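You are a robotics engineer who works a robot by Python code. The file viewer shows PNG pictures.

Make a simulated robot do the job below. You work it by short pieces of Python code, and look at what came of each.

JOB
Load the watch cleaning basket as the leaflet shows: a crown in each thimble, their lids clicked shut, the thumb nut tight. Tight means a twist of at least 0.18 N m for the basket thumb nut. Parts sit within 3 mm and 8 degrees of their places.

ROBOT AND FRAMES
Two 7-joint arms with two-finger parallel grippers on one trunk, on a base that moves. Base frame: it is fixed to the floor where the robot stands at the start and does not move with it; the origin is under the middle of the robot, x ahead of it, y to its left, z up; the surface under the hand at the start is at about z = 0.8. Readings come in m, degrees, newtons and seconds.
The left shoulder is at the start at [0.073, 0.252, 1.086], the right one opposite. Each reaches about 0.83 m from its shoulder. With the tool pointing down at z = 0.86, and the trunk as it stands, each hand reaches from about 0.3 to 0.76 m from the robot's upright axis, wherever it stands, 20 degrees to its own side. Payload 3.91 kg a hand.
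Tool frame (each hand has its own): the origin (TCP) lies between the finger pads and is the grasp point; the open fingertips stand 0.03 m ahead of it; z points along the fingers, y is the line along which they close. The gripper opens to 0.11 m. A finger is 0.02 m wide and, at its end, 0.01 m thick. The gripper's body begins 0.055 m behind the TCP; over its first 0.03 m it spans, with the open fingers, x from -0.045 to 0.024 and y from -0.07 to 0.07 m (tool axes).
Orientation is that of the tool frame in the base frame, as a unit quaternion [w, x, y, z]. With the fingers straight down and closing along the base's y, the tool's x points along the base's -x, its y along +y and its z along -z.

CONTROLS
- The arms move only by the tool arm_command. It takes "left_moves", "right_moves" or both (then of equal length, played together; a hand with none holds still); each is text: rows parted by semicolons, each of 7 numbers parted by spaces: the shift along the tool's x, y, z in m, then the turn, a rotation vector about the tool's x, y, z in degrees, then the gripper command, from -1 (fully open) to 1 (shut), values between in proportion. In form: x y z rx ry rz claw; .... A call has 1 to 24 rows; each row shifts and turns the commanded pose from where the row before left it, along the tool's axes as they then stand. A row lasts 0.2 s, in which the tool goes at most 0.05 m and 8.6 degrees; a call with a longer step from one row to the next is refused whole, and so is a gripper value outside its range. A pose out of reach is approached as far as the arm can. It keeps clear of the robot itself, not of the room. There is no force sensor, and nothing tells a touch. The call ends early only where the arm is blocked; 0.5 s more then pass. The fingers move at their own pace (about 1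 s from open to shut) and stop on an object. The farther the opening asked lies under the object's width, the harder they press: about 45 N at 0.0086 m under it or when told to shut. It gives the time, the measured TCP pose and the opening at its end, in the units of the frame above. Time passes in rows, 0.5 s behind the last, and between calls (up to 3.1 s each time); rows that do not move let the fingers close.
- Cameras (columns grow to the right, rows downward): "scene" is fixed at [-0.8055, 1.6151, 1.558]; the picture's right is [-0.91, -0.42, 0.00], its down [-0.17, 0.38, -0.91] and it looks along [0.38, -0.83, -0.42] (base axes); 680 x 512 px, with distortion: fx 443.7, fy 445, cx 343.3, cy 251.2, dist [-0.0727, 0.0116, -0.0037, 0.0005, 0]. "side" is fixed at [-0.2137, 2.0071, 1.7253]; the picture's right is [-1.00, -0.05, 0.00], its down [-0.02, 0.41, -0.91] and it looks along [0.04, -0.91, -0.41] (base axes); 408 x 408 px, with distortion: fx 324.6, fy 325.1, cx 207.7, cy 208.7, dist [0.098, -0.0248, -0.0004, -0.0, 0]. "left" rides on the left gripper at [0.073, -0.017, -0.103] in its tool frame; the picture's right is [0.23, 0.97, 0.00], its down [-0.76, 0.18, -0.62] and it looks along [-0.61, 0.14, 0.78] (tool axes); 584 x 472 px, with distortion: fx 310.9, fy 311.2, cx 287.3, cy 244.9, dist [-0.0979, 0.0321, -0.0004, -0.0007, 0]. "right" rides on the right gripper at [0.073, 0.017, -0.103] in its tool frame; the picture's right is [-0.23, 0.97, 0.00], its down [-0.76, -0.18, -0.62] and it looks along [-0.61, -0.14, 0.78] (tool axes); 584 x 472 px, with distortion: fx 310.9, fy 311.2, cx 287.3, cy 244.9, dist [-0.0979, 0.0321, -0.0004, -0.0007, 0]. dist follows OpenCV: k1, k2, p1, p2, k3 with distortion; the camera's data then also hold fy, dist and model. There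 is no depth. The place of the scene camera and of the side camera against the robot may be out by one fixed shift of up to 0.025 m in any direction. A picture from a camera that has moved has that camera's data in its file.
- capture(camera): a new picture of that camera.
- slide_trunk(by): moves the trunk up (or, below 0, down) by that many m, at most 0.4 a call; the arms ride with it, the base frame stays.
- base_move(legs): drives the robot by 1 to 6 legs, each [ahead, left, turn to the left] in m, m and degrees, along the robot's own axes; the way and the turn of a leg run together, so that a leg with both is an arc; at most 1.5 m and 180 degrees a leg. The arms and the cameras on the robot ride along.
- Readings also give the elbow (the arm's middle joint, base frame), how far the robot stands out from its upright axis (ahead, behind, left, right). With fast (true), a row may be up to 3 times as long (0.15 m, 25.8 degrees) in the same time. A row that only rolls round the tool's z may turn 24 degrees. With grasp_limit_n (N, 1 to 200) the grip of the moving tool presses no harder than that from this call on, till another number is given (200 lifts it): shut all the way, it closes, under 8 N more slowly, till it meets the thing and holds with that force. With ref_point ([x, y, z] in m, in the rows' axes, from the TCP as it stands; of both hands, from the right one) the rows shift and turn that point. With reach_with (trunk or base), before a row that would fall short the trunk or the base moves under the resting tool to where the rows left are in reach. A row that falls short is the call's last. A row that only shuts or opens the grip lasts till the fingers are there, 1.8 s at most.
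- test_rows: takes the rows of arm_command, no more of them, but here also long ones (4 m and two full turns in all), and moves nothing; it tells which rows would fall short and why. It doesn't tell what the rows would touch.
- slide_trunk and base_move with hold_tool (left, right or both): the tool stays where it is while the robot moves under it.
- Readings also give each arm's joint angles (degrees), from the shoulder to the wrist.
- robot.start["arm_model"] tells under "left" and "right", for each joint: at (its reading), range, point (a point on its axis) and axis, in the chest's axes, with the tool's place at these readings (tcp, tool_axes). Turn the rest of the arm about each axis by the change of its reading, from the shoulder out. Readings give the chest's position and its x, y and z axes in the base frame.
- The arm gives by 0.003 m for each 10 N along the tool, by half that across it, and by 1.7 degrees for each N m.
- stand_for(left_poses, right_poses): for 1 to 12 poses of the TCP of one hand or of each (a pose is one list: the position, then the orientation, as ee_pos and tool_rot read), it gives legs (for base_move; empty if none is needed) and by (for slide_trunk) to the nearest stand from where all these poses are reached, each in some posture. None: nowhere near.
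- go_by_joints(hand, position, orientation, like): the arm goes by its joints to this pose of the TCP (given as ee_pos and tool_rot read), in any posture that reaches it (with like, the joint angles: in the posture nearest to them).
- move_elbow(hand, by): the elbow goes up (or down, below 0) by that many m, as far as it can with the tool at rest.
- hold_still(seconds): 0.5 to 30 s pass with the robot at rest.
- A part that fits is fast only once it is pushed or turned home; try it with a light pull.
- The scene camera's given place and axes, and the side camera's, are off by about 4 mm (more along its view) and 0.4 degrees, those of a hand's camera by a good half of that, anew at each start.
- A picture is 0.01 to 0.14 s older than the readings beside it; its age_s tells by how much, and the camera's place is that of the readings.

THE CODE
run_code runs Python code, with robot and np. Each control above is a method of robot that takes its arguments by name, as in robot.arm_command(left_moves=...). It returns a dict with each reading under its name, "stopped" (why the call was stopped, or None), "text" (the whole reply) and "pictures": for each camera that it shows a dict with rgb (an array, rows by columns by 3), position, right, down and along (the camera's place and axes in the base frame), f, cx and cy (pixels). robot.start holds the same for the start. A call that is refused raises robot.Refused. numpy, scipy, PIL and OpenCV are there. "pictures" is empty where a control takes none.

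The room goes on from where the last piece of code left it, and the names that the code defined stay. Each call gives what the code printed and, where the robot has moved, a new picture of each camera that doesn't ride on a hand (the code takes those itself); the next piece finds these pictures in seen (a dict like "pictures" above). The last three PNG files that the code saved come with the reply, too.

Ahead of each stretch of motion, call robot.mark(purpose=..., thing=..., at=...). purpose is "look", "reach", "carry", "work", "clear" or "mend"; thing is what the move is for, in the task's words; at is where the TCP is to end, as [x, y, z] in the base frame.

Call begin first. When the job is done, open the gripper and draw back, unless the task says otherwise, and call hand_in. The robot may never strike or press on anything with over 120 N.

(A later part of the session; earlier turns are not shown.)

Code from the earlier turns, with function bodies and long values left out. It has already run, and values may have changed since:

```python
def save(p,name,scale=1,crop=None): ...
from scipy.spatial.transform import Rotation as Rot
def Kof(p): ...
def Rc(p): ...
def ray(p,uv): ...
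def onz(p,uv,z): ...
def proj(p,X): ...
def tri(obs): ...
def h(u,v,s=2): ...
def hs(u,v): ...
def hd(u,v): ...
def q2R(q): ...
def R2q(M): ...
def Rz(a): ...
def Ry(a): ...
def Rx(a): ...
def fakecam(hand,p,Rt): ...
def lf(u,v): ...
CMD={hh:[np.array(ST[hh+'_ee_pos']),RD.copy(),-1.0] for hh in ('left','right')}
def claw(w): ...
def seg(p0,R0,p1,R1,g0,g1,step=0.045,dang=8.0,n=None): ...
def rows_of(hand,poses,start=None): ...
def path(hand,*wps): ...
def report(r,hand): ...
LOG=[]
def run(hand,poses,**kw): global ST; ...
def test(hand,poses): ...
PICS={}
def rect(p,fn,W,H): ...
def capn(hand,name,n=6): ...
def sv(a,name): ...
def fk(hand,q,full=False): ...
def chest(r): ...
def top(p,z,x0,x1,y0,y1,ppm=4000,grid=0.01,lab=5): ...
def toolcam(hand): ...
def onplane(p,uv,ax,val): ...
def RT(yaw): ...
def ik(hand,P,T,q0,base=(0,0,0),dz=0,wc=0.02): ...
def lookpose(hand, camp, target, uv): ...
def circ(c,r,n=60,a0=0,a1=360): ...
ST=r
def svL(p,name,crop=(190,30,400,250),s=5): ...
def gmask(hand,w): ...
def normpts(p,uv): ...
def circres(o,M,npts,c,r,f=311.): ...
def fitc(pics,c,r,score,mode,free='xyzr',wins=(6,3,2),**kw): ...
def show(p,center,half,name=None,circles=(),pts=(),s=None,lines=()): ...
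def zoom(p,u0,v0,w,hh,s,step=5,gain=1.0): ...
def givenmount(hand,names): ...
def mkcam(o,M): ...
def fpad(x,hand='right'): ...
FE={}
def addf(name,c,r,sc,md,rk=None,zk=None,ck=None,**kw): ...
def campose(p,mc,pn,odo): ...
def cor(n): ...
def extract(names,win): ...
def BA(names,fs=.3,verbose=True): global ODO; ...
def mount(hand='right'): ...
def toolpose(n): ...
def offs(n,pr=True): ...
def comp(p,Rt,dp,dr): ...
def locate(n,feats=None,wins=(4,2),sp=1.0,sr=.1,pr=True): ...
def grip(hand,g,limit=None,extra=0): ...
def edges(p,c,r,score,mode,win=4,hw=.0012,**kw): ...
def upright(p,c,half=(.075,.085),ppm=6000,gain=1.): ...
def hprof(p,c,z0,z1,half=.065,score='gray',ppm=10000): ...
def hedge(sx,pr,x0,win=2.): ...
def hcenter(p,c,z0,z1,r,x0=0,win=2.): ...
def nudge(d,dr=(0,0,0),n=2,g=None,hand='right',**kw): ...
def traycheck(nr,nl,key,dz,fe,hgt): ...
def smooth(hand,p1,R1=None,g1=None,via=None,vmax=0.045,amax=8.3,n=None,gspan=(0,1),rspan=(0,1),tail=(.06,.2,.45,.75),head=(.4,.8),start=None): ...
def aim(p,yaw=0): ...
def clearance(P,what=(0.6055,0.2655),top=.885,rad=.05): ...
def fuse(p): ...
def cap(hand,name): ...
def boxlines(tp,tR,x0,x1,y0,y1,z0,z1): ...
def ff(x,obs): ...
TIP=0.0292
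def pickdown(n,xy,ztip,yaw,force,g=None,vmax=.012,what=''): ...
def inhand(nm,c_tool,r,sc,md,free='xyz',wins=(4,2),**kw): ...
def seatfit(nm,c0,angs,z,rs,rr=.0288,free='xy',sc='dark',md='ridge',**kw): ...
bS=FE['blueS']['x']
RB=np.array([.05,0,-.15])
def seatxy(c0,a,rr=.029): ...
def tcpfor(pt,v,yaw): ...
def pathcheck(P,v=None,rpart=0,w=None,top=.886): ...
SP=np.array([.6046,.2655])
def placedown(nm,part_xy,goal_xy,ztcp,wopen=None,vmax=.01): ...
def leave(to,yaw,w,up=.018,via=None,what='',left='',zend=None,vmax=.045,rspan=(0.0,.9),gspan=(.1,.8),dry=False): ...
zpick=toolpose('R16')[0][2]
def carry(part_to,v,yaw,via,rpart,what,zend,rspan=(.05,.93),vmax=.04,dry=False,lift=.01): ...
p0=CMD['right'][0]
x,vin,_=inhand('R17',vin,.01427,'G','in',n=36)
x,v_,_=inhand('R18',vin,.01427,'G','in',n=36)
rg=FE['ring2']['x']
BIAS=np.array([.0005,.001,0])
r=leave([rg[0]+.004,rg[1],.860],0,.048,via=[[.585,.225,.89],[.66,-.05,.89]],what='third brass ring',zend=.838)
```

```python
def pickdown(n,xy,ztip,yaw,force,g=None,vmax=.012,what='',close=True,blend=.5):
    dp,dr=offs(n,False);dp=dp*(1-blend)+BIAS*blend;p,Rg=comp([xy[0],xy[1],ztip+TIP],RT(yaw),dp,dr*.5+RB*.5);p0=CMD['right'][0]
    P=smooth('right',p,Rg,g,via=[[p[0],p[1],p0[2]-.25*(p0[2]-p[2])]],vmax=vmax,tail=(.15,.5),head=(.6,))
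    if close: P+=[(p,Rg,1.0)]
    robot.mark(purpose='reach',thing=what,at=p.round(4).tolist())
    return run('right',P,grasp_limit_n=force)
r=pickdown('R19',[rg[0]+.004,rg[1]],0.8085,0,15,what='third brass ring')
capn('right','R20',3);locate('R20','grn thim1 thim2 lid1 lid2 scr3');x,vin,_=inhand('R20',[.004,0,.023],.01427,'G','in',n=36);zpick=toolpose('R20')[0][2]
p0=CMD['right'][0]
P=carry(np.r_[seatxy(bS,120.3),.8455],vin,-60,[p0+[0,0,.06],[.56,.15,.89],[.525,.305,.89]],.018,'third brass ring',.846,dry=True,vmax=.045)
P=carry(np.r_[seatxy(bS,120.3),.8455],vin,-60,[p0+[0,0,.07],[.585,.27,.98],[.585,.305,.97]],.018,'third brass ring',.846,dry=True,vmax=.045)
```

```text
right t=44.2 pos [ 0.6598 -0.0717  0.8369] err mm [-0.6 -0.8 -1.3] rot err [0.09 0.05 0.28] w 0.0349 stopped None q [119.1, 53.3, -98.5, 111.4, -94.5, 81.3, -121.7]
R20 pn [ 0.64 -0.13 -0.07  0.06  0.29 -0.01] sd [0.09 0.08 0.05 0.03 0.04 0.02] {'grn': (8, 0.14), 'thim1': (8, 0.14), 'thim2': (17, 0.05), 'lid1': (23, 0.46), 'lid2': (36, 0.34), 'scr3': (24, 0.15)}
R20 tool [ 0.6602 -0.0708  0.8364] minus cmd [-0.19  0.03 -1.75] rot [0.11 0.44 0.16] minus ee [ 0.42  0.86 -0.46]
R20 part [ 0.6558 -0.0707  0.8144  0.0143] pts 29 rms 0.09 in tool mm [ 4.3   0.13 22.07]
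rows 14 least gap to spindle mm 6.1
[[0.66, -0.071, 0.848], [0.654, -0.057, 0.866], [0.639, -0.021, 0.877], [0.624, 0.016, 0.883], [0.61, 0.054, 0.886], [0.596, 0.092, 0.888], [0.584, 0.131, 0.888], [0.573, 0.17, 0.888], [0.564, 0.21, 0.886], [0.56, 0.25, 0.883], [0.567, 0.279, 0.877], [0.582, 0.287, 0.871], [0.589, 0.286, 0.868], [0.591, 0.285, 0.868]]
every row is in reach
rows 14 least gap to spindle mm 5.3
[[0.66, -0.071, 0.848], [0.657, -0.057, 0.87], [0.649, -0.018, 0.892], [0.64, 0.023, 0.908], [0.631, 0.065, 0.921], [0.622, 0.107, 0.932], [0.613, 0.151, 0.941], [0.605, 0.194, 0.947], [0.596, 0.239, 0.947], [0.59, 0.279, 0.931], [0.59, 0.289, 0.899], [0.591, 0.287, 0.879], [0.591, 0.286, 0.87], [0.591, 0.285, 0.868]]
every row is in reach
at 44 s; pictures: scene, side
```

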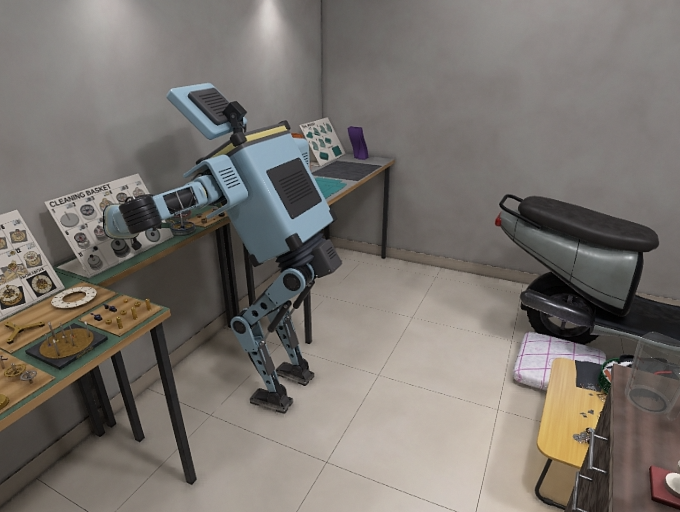

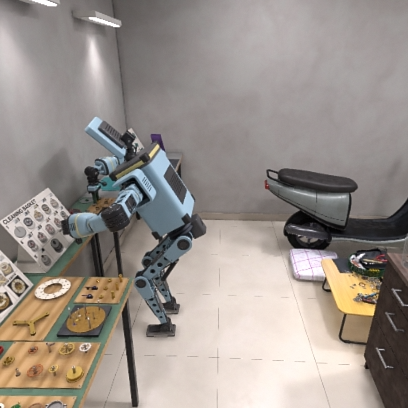

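```python
r=carry(np.r_[seatxy(bS,120.3),.8465],vin,-60,[p0+[0,0,.06],[.56,.15,.89],[.525,.32,.89]],.018,'third brass ring',.845,vmax=.045)
capn('right','R21',3);locate('R21','blueS scr0 scr1 yel red thim0 lid0');x,vin,_=inhand('R21',vin,.01427,'G','in',n=36)
print('off seat',(x[:2]-seatxy(bS,120.3))*1000)
save(PICS['R21'],'R21.png',2.5,(0,0,584,340))
```

```text
rows 14 least gap to spindle mm 6.1
[[0.66, -0.071, 0.848], [0.654, -0.057, 0.866], [0.639, -0.021, 0.877], [0.624, 0.017, 0.883], [0.61, 0.056, 0.886], [0.596, 0.095, 0.888], [0.584, 0.134, 0.888], [0.573, 0.173, 0.888], [0.565, 0.214, 0.886], [0.56, 0.254, 0.883], [0.566, 0.284, 0.878], [0.582, 0.289, 0.872], [0.589, 0.286, 0.869], [0.591, 0.285, 0.869]]
every row is in reach
right t=47.5 pos [0.593  0.2857 0.8682] err mm [ 1.6  0.3 -0.4] rot err [0.01 0.16 0.1 ] w 0.0349 stopped None q [120.5, -2.0, -94.6, 92.2, -90.2, 85.5, -25.9]
R21 pn [-2.06 -1.8   0.48  0.06  0.01  0.33] sd [0.16 0.21 0.23 0.09 0.06 0.03] {'blueS': (41, 0.18), 'yel': (36, 0.13)}
R21 tool [0.5909 0.2836 0.8689] minus cmd [-0.55 -1.79  0.36] rot [-0.06  0.15  0.34] minus ee [-2.11 -2.1   0.74]
R21 part [0.5888 0.2875 0.8471 0.0143] pts 14 rms 0.21 in tool mm [ 4.43  0.27 21.87]
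off seat [-1.0895 -2.6721]
at 47 s; pictures: scene, side, R21.png
```

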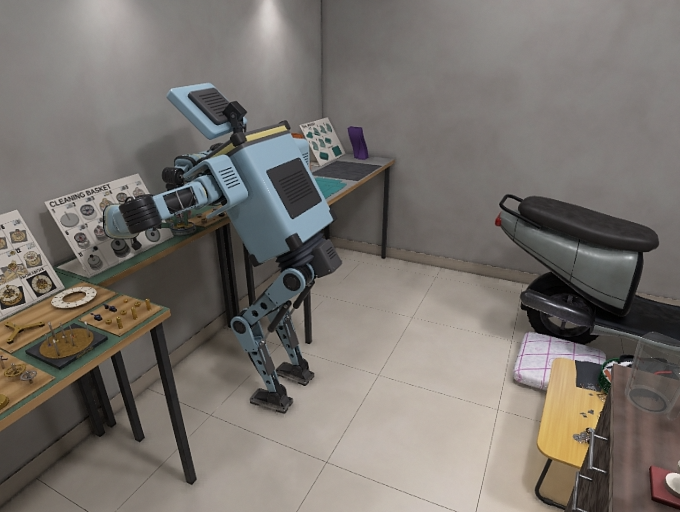

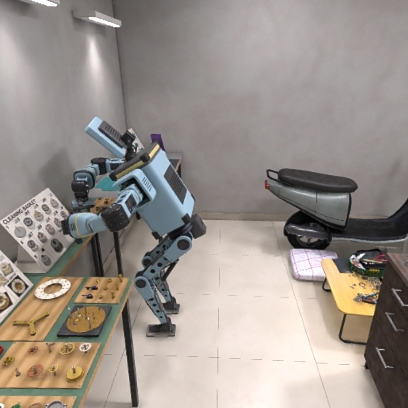

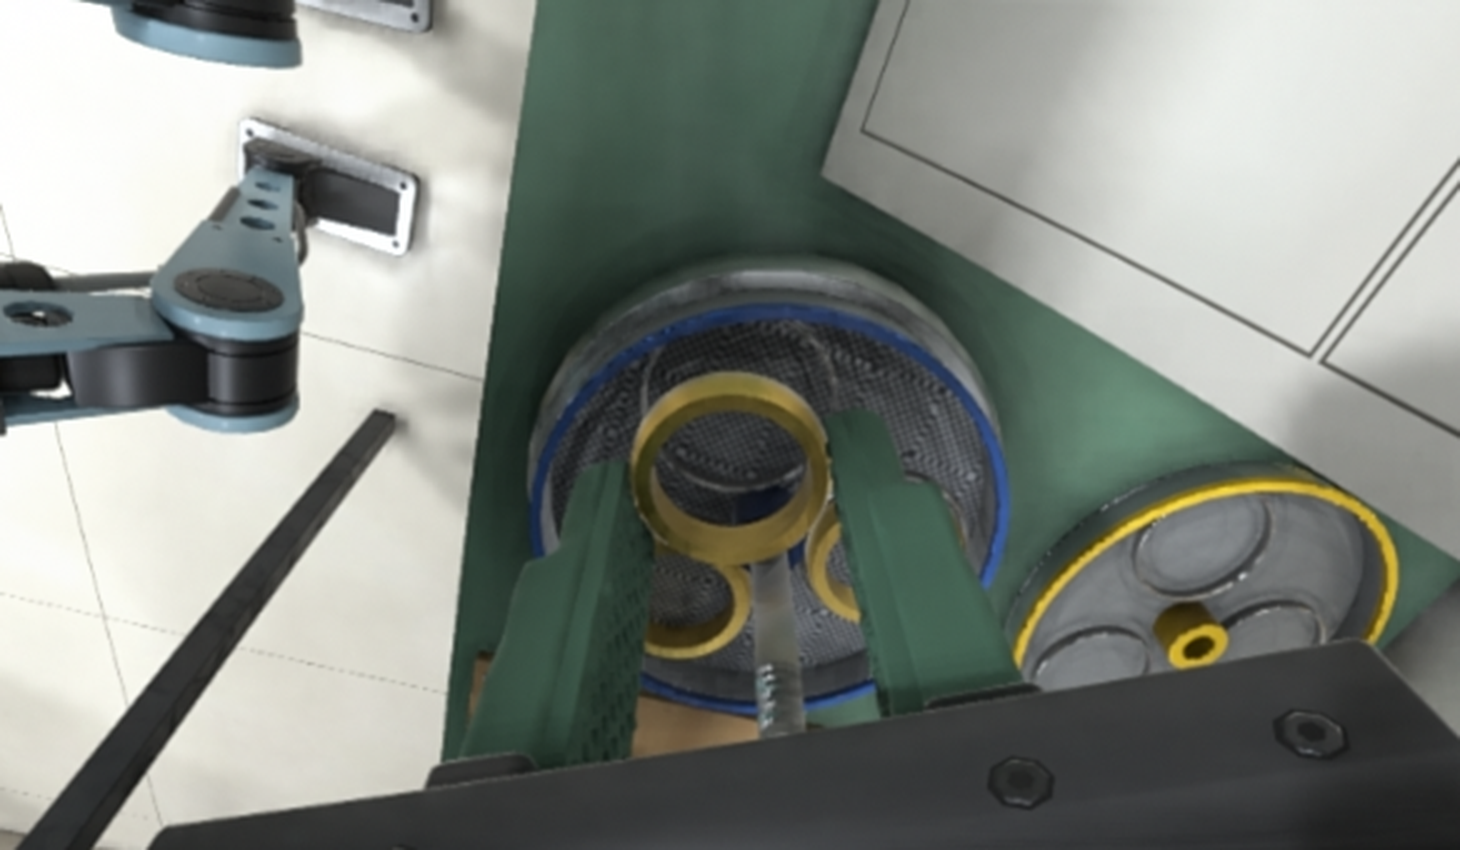

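```python
goal=seatxy(bS,120.3)
r=placedown('R21',x[:2]*.8+goal*.2,goal,zpick+.0088+.004)
capn('right','R22',3);locate('R22','blueS yel');x,v_,_=inhand('R22',vin,.01427,'G','in',n=36);tp,tR=toolpose('R22');x[:3]=tp+tR@vin
print('off seat',(x[:2]-goal)*1000)
show(cor('R22'),(290,190),110,'a.png',circles=[np.r_[goal,.815,.020],bS])
```

```text
right t=48.6 pos [0.5941 0.2872 0.8491] err mm [ 1.8 -0.3  0.2] rot err [0.01 0.16 0.1 ] w 0.0349 stopped None q [118.7, -2.7, -96.2, 91.0, -91.9, 84.0, -26.3]
R22 pn [-1.59 -1.39  0.55  0.05  0.02  0.23] sd [0.12 0.2  0.24 0.09 0.06 0.04] {'blueS': (35, 0.1), 'yel': (22, 0.28)}
R22 tool [0.5923 0.2862 0.8491] minus cmd [-0.05 -1.35  0.23] rot [-0.    0.2   0.25] minus ee [-1.84 -1.01  0.01]
R22 part [0.5901 0.2901 0.8273 0.0143] pts 29 rms 0.17 in tool mm [ 4.43  0.18 21.77]
off seat [ 0.2749 -0.0634]
at 49 s; pictures: scene, side, a.png
```

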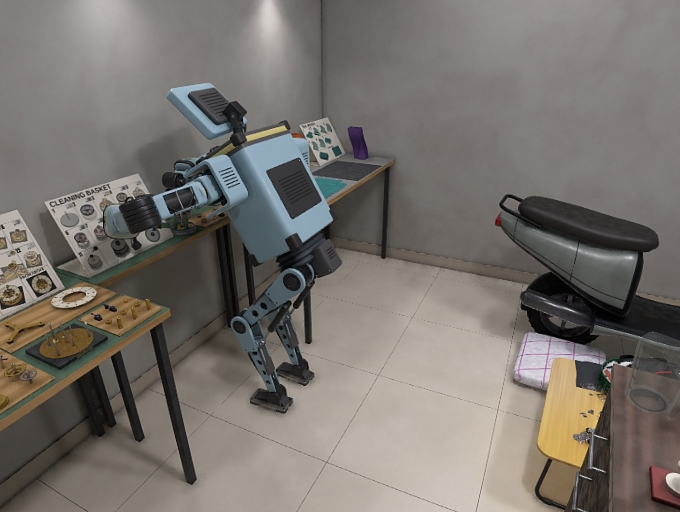

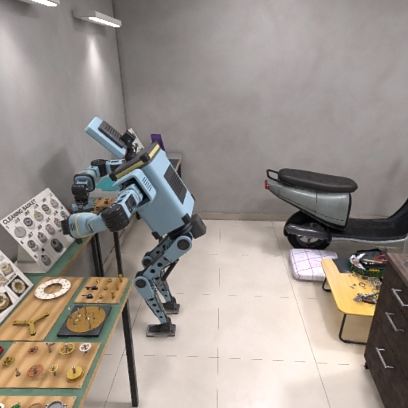

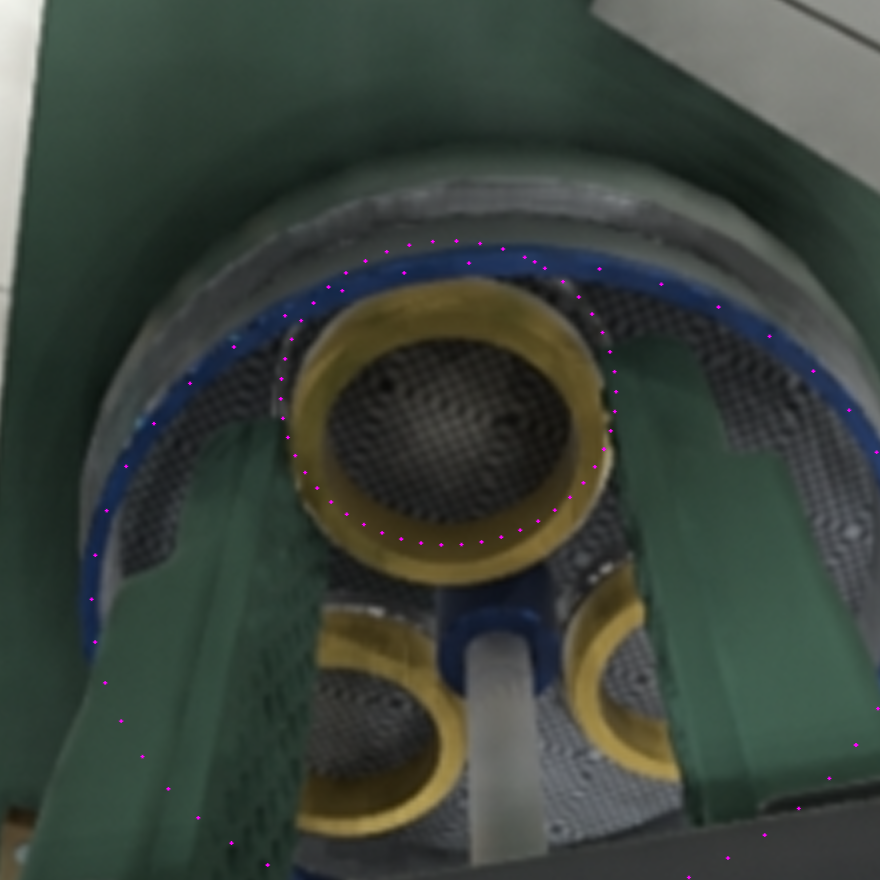

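```python
r=placedown('R22',x[:2],goal,zpick+.0084,.041)
capn('right','R23',3);locate('R23','blueS yel');x,v_,_=inhand('R23',vin,.01427,'G','in',n=36);print('off seat',(x[:2]-goal)*1000)
save(PICS['R23'],'R23.png',2.5,(0,0,584,340))
yx=FE['yel']['x'];print(yx)
for nm,an in(('R21',(120,240)),('R17',(240,)),('R11',(120,)),('L0',(0,120,240)),('R1',(120,240)),('L1',(0,120))): seatfit(nm,yx,an,.8025,.0182,free='xyr')
print('leaflet corner',tri([(cor('R13'),h(1055,157,2.5)),(cor('R21'),h(822,175,2.5)),(cor('R10'),h(1087,318,2.5))]))
c=cor('R21');print('edge',onplane(c,h(1460,562,2.5),1,.334),onplane(cor('R6'),h(1107,680,2.5),1,.334),onplane(cor('L1'),h(328,413),1,.334),onplane(cor('L1'),h(397,0),1,.334))
```

```text
right t=49.1 pos [0.5917 0.2884 0.8485] err mm [-0.3  0.8  3.9] rot err [0.05 0.   0.01] w 0.0408 stopped None q [118.6, -2.6, -96.3, 91.0, -92.1, 83.8, -26.3]
R23 pn [-0.88 -2.01 -0.23  0.05  0.02  0.29] sd [0.13 0.2  0.24 0.1  0.06 0.04] {'blueS': (33, 0.15), 'yel': (22, 0.4)}
R23 tool [0.5918 0.2859 0.8477] minus cmd [-0.29 -1.65  3.07] rot [0.06 0.08 0.29] minus ee [ 0.05 -2.45 -0.82]
R23 part [0.59   0.2898 0.8237 0.0143] pts 36 rms 0.08 in tool mm [ 4.21  0.54 24.02]
off seat [ 0.1471 -0.3418]
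[0.733  0.261  0.8125 0.0507]
R21 seat 120 [0.7195 0.286  0.8025 0.0174] r 28.4 ang 118.5 66 0.4
need at least one array to concatenate
R17 seat 240 [0.718  0.2363 0.8025 0.0173] r 29.0 ang 238.7 61 0.38
R11 seat 120 [0.7196 0.2868 0.8025 0.0175] r 29.0 ang 117.6 55 0.22
L0 seat 0 [0.7614 0.2601 0.8025 0.017 ] r 28.4 ang 358.1 32 0.23
L0 seat 120 [0.7195 0.2865 0.8025 0.0171] r 28.8 ang 118.0 62 0.21
L0 seat 240 [0.7168 0.2353 0.8025 0.0182] r 30.4 ang 237.9 62 0.44
R1 seat 120 [0.72   0.2894 0.8025 0.0199] r 31.2 ang 114.6 53 0.31
R1 seat 240 [0.7171 0.2354 0.8025 0.0177] r 30.2 ang 238.2 69 0.39
L1 seat 0 [0.7691 0.2611 0.8025 0.0191] r 36.1 ang 0.1 58 0.92
L1 seat 120 [0.7186 0.2872 0.8025 0.0181] r 29.8 ang 118.9 60 0.37
leaflet corner (array([0.5917, 0.3348, 0.8065]), [array([-0.9,  0.5]), array([-0.4, -0.3]), array([0.8, 0.1])])
edge [0.6555 0.334  0.905 ] [0.6527 0.334  0.9203] [0.754 0.334 1.06 ] [0.6431 0.334  0.8806]
at 49 s; pictures: scene, side, R23.png
```

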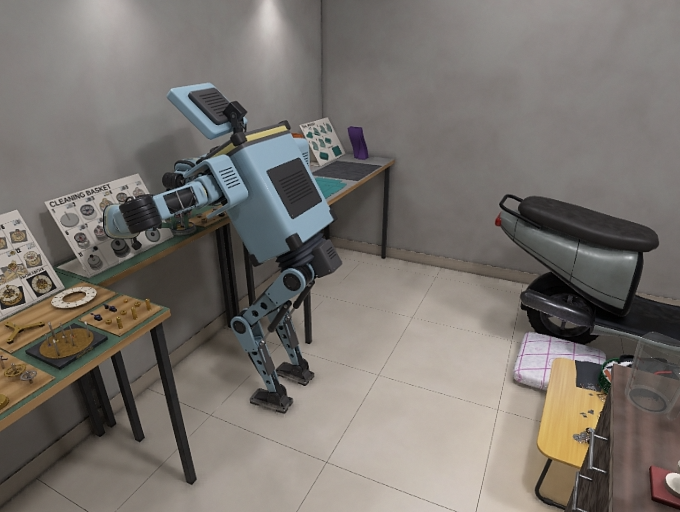

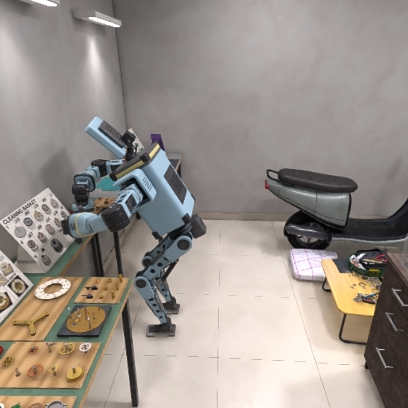

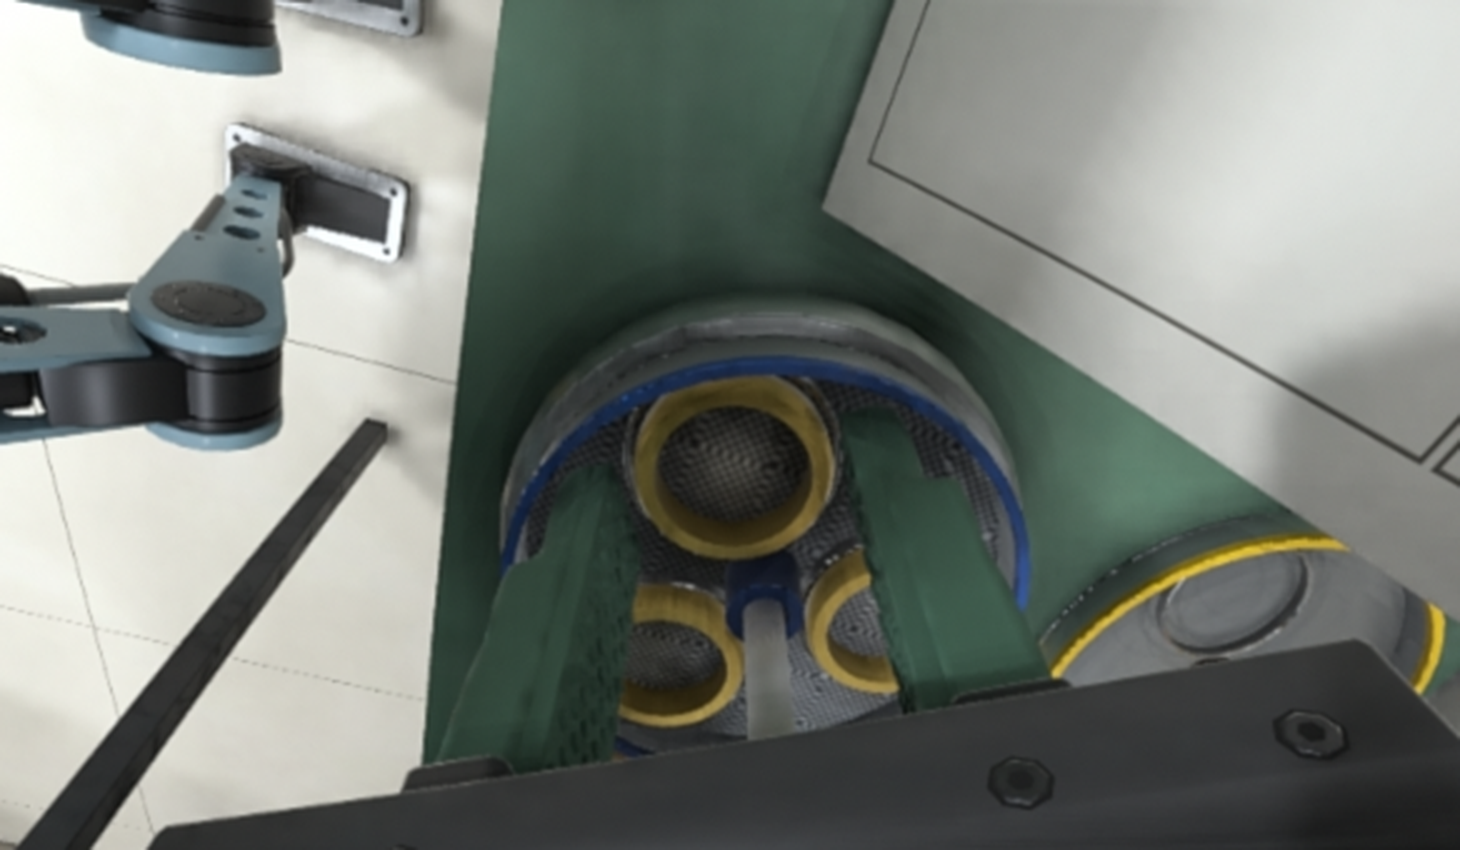

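```python
print(LOG[-1][2]['text'])
capn('right','R24',3);print(PICS['R24']['position0'],PICS['R23']['position0'],PICS['R24']['age_s']);locate('R24','blueS yel',sp=3);x,v_,_=inhand('R24',vin,.01427,'G','in',n=36);print('off seat',(x[:2]-goal)*1000)
capn('left','L24',3);sv(upright(cor('L24'),[SP[0],SP[1],.85],(.075,.06),8000)[0],'b.png')
```

```text
time_s: 49.1
left_ee_pos: [0.5385, 0.4824, 0.9218]
left_tool_rot: [0.434, 0.518, 0.651, -0.345]
left_width: 0.1101
left_joint angles: [89.9, 99.0, -80.9, 127.2, 158.1, -43.4, -95.2]
left_elbow: [0.237, 0.7738, 1.1045]
right_ee_pos: [0.5917, 0.2884, 0.8485]
right_tool_rot: [0.0, 0.499, 0.867, 0.0]
right_width: 0.0408
right_joint angles: [118.6, -2.6, -96.3, 91.0, -92.1, 83.8, -26.3]
right_elbow: [0.5833, -0.0166, 1.072]
right joints allow a turn about the tool's z of: [200.0, -140.0]
trunk travel left (down, up): [-0.351, 0.164]
robot x, y, heading: [0.1777, 0.1936, 0.0]
stands out: [0.476, 0.306, 0.651, 0.31]
chest position: [0.2344, 0.1869, 1.0965]
chest axes: [[0.8604, 0.0001, -0.5096], [0.0, 1.0, 0.0003], [0.5096, -0.0003, 0.8604]]
[0.5714 0.3581 0.9498] [0.5714 0.3581 0.9498] 0.025
R24 pn [-0.95 -2.12 -0.31  0.08 -0.01  0.31] sd [0.13 0.21 0.25 0.1  0.06 0.04] {'blueS': (33, 0.16), 'yel': (22, 0.32)}
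R24 tool [0.5918 0.2859 0.8476] minus cmd [-0.28 -1.69  2.97] rot [0.09 0.06 0.3 ] minus ee [ 0.05 -2.49 -0.92]
R24 part [0.5901 0.2898 0.8235 0.0143] pts 35 rms 0.08 in tool mm [ 4.19  0.53 24.06]
off seat [ 0.1657 -0.3815]
at 49 s; pictures: b.png
```

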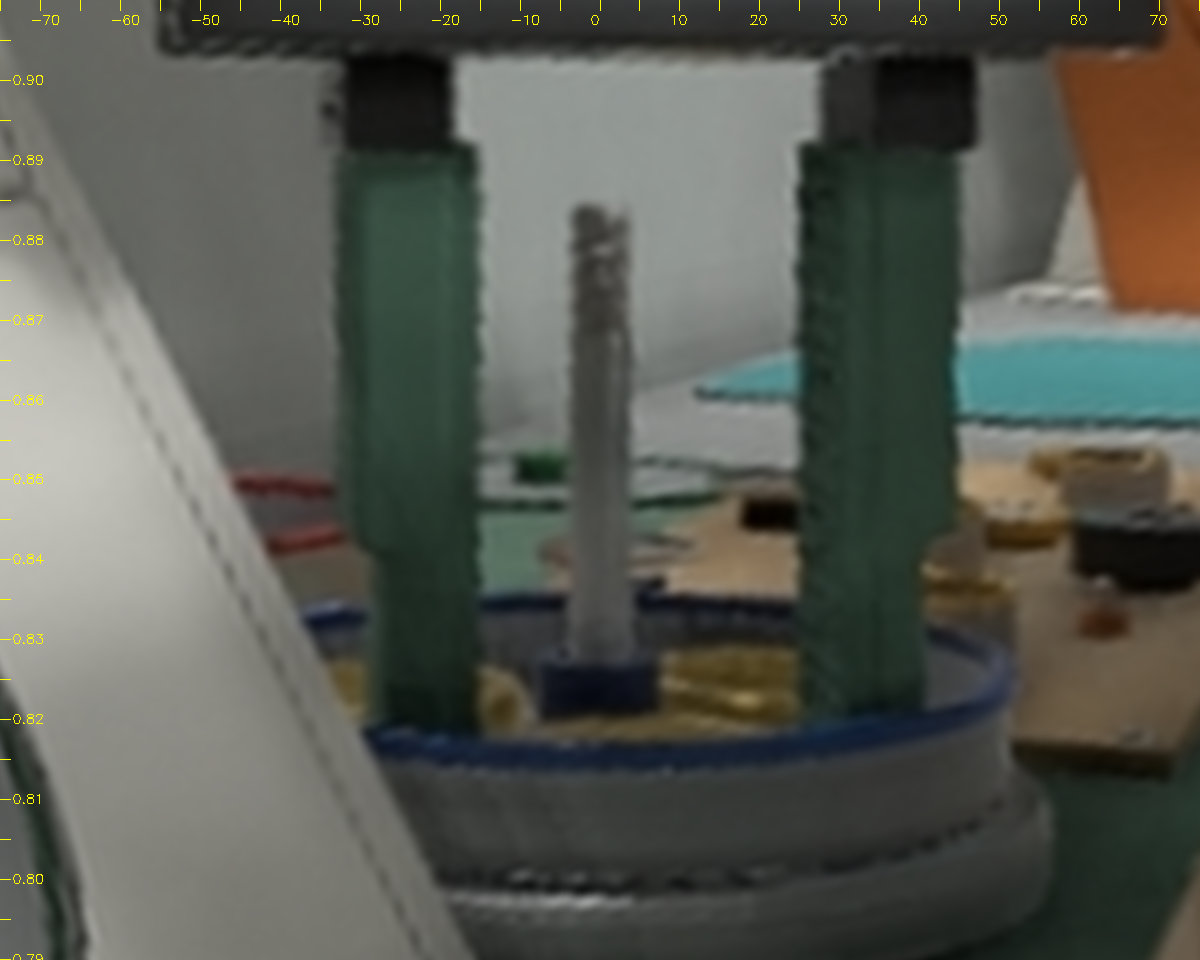

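```python
def boxpts(x0,x1,y0,y1,z0,z1): return np.array([[x,y,z] for x in np.linspace(x0,x1,4) for y in np.linspace(y0,y1,5) for z in np.linspace(z0,z1,3)])
GP=np.vstack([boxpts(-.03,.026,-.062,.062,-.055,-.11),boxpts(.05,.097,-.008,.042,-.085,-.128),np.vstack([circ([0,0,z],.05,16) for z in(-.13,-.17,-.22)])])
def leafgap(P,extra=None):
    best=9;prev=CMD['right']
    for q in P:
        for t in(.33,.66,1):
            Rm=prev[1]@Rot.from_rotvec(Rot.from_matrix(prev[1].T@q[1]).as_rotvec()*t).as_matrix()
            X=(prev[0]*(1-t)+q[0]*t)+(GP if extra is None else np.vstack([GP,extra]))@Rm.T
            dn=np.maximum(((X[:,2]-.8065)*.6-(X[:,0]-.592))/np.hypot(1,.6),0);dy=np.maximum(.334-X[:,1],0);dz=np.maximum(X[:,2]-1.085,0)
            best=min(best,np.sqrt(np.maximum(dn,dz)**2+dy**2).min())
        prev=q
    print('least gap to leaflet mm',round(best*1000,1));return best
p,Rm,g=CMD['right'];ph,Rh=aim([yx[0],yx[1]-.002,.872],-2)
P0=[(p+[0,0,.008],Rm,g),(p+[0,0,.028],Rm,g),(p+[-.001,.001,.058],Rm,g)]
P=P0+smooth('right',ph,Rh,claw(.032),via=[[.592,.28,.955],[.62,.235,.96],[.73,.245,.94]],start=P0[-1],head=(.9,),vmax=.03,rspan=(0,.62),gspan=(.2,.8))
pathcheck(P);leafgap(P);print([q[0].round(3).tolist() for q in P]);test('right',P)
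```

```text
rows 17 least gap to spindle mm 16.7
least gap to leaflet mm 10.9
[[0.592, 0.288, 0.853], [0.592, 0.288, 0.873], [0.591, 0.289, 0.903], [0.593, 0.284, 0.919], [0.6, 0.276, 0.934], [0.613, 0.266, 0.943], [0.63, 0.258, 0.946], [0.648, 0.253, 0.944], [0.666, 0.25, 0.94], [0.683, 0.249, 0.933], [0.699, 0.249, 0.924], [0.714, 0.25, 0.912], [0.725, 0.253, 0.898], [0.731, 0.256, 0.885], [0.732, 0.257, 0.877], [0.732, 0.258, 0.873], [0.733, 0.258, 0.872]]
every row is in reach
at 49 s; pictures: scene, side
```

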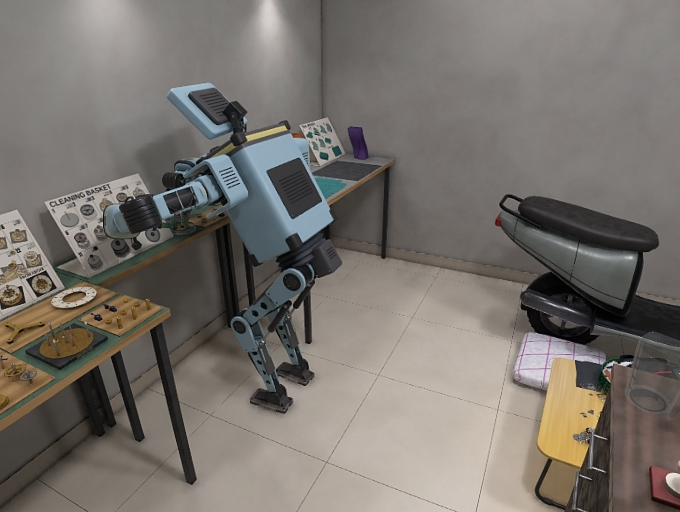

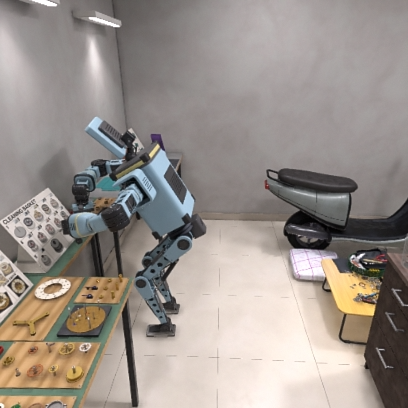

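```python
robot.mark(purpose='reach',thing='yellow tray',at=[.733,.261,.836])
r=run('right',P)
capn('right','R25',3);locate('R25','yel yelhub red scr1 redhub');save(PICS['R25'],'R25.png',2.5,(0,0,584,340))
c=cor('R25');ys=seatfit('R25',yx,(0,120,240),.8035,.0178,free='xyr')
o=fitc([c],yx[:3],.008,'yel','out',free='zr',n=24,wins=(3,2),a0=-70,a1=70);print('hub',o[0],o[2])
capn('left','L25',3);svL(PICS['L25'],'L25.png',crop=(190,30,430,320),s=4)
```

```text
right t=52.8 pos [0.7316 0.2583 0.8711] err mm [-0.9  0.3 -0.9] rot err [0.17 0.34 0.13] w 0.0323 stopped None q [118.5, -3.8, -91.4, 62.6, -91.1, 88.0, -111.8]
R25 pn [ 0.47  0.    0.71  0.05  0.09 -0.05] sd [0.21 0.16 0.16 0.05 0.07 0.03] {'yel': (55, 0.2), 'yelhub': (24, 0.68), 'red': (72, 0.18), 'scr1': (24, 0.6), 'redhub': (24, 0.16)}
R25 tool [0.7322 0.2578 0.8716] minus cmd [-0.32 -0.2  -0.43] rot [0.13 0.39 0.15] minus ee [ 0.61 -0.46  0.47]
R25 seat 0 [0.7613 0.2606 0.8035 0.0176] r 28.3 ang 359.2 36 0.14
R25 seat 120 [0.7189 0.2865 0.8035 0.0172] r 29.2 ang 119.0 67 0.28
R25 seat 240 [0.7174 0.2368 0.8035 0.0174] r 28.9 ang 237.3 62 0.3
hub [0.733  0.261  0.8132 0.0079] 0.037094574780937146
at 53 s; pictures: scene, side, R25.png, L25.png
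```

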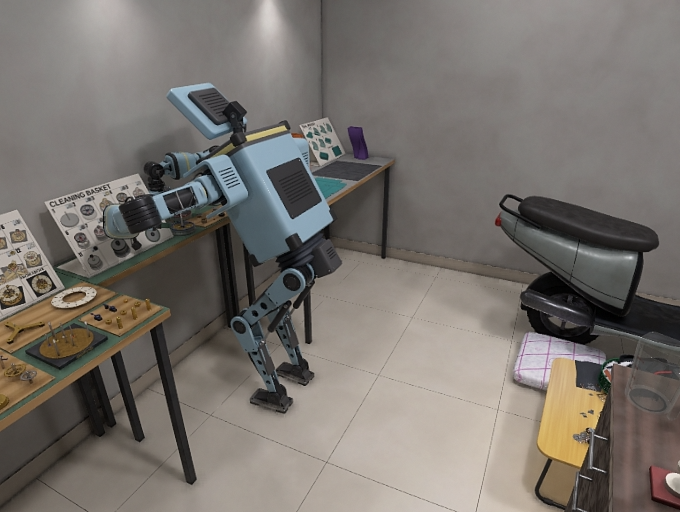

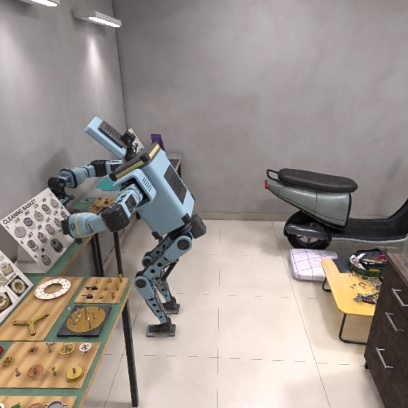

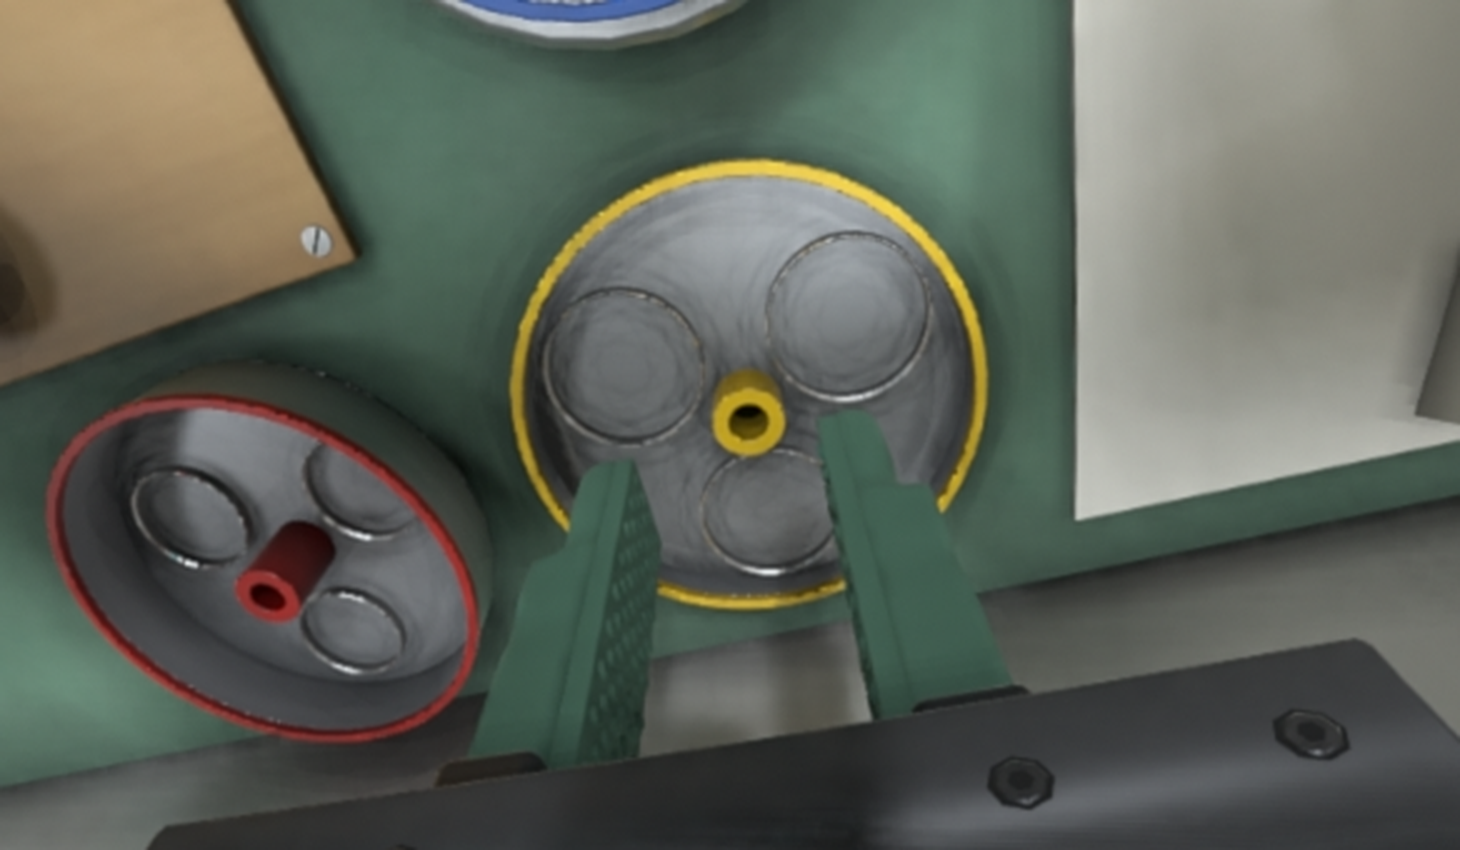

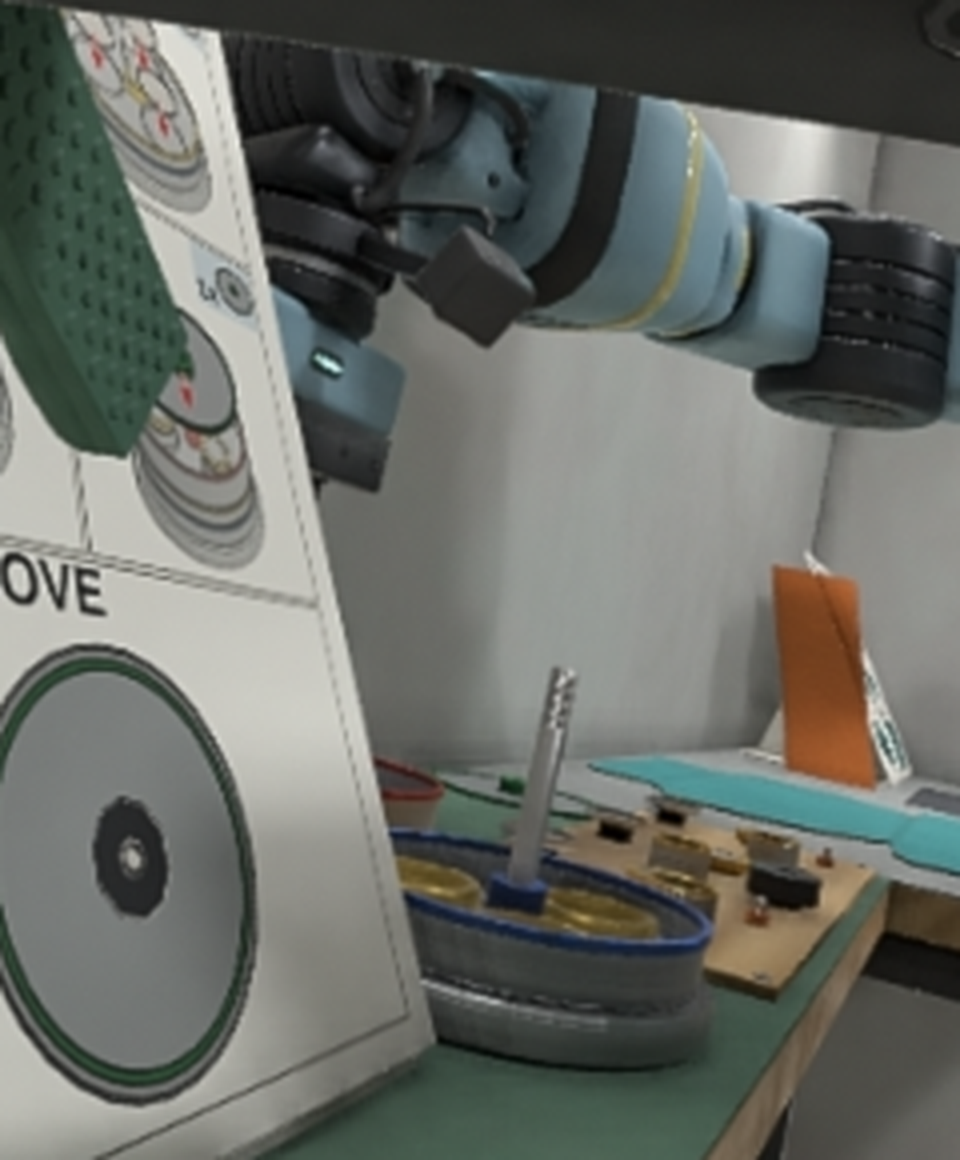

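```python
r=pickdown('R25',yx[:2],0.8064,-1.6,20,g=claw(.028),what='yellow tray')
capn('right','R26',3);locate('R26','red scr1 redhub');x,vin,_=inhand('R26',[0,0,.023],.0507,'yel','band');tpick,Rpick=toolpose('R26')
assert abs(r['right_width']-.0145)<.002
def traycarry(key,yaw_add,via,zb,what,zend):
    Rt=Rz(yaw_add)@Rpick;hz=tpick[2]-.80
    pt=np.r_[SP,zb+hz]-Rt@np.r_[vin[:2],0];ph,Rh=comp(pt,Rt,np.array([.0005,.001,0]),np.array([.08,-.1,-.1]))
    p0,Rm,g=CMD['right'];P0=[(p0+[0,0,.008],Rm,g)]
    P=P0+smooth('right',ph,Rh,via=via,start=P0[-1],head=(.6,),vmax=.035,tail=(.04,.12,.3,.6,.85))
    near=[q[0][2]-hz-.885 for q in P if np.hypot(*(q[0][:2]-SP))<.066];print('height over spindle when near',np.round(near,3));leafgap(P,circ([0,0,.03],.053,24));print([q[0].round(3).tolist() for q in P])
    assert min(near)>.003
    robot.mark(purpose='carry',thing=what,at=[round(SP[0],4),round(SP[1],4),zend]);return run('right',P)
p0=CMD['right'][0]
r=traycarry('yel',1.9,[p0+[0,-.004,.14],[.62,.26,.965]],.891,'yellow tray',.863)
def traycheck(nr,nl,key,fe,hgt):
    capn('right',nr,4);capn('left',nl,4)
    locate(nr,fe,wins=(5,3,2));t,v,_=inhand(nr,vin,FE[key]['x'][3],FE[key]['sc'],FE[key]['md']);tp,tR=toolpose(nr)
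    tilt=Rot.from_matrix(tR@Rpick.T).as_rotvec(degrees=True);bot=t[:3]+(tR@Rpick.T)@np.array([0,0,-hgt])
    print('tilt',tilt.round(2),'bottom',bot,'minus spindle mm',((bot[:2]-SP)*1000).round(2))
    cl=cor(nl);zt=min(.883,bot[2]-.003);a=hcenter(cl,SP,zt-.011,zt,3.7);b=hcenter(cl,SP,t[2]-hgt+.003,t[2]-.003,51.);b2=hcenter(cl,SP,t[2]-.001,t[2]+.001,52.)
    im,e=upright(cl,[SP[0],SP[1],.865]);sv(im,'b.png')
    print('side view: spindle',*a,'wall',*b,'rim',*b2,'| side offset',round(b[0]-a[0],2),'right camera along the same',round((bot[:2]-SP)@e[:2]*1000,2));return bot,tilt,b[0]-a[0],e
fe='red grn scr0 thim0 thim1 lid0 blueS'
bot,tilt,so,e=traycheck('R27','L27','yel','red grn scr0 thim0 thim1 lid0',.0125);save(PICS['R27'],'R27.png',2.5,(0,0,584,340))
```

```text
right t=55.2 pos [0.7324 0.2602 0.8358] err mm [-0.5 -0.4 -0. ] rot err [ 0.43 -0.15 -0.12] w 0.0141 stopped None q [115.3, -4.6, -93.3, 61.2, -93.5, 84.7, -112.1]
R26 pn [0.08 0.27 0.56 0.02 0.11 0.15] sd [0.25 0.16 0.27 0.07 0.08 0.06] {'red': (29, 0.56), 'scr1': (24, 0.36), 'redhub': (24, 0.28)}
R26 tool [0.7324 0.261  0.836 ] minus cmd [-0.51  0.38  0.14] rot [0.29 0.04 0.1 ] minus ee [0.04 0.83 0.16]
R26 part [0.7325 0.2612 0.8132 0.0507] pts 52 rms 0.19 in tool mm [-0.02  0.07 22.76]
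height over spindle when near [0.031 0.027 0.018 0.011 0.007 0.006]
least gap to leaflet mm 10.5
[[0.733, 0.261, 0.844], [0.732, 0.26, 0.863], [0.726, 0.259, 0.895], [0.711, 0.259, 0.923], [0.687, 0.259, 0.944], [0.656, 0.26, 0.952], [0.63, 0.262, 0.948], [0.613, 0.263, 0.939], [0.606, 0.264, 0.931], [0.605, 0.264, 0.928], [0.604, 0.264, 0.927]]
right t=57.7 pos [0.6044 0.2633 0.9265] err mm [ 0.3 -1.1 -0.5] rot err [ 0.22  0.28 -0.16] w 0.0141 stopped None q [124.6, 1.9, -88.5, 93.7, -85.9, 91.1, -88.3]
R27 pn [ 0.3   0.24 -0.31  0.08  0.01  0.08] sd [0.23 0.14 0.19 0.03 0.05 0.02] {'red': (23, 0.07), 'grn': (18, 0.08), 'scr0': (24, 0.11), 'thim0': (36, 0.08), 'thim1': (36, 0.05), 'lid0': (36, 0.05)}
R27 tool [0.6052 0.264  0.9264] minus cmd [ 1.16 -0.45 -0.59] rot [ 0.18  0.3  -0.2 ] minus ee [ 0.85  0.68 -0.13]
R27 part [0.6052 0.2642 0.9036 0.0507] pts 53 rms 0.21 in tool mm [-0.08  0.07 22.74]
tilt [0.1 0.4 1.8] bottom [0.6051 0.2642 0.8911] minus spindle mm [ 0.53 -1.3 ]
side view: spindle 0.1 3.5 7.14 7.49 wall 0.45 50.75 2.27 1.7 rim 0.8 51.5 1.75 1.32 | side offset 0.35 right camera along the same -0.1
at 58 s; pictures: scene, side, b.png, R27.png
```

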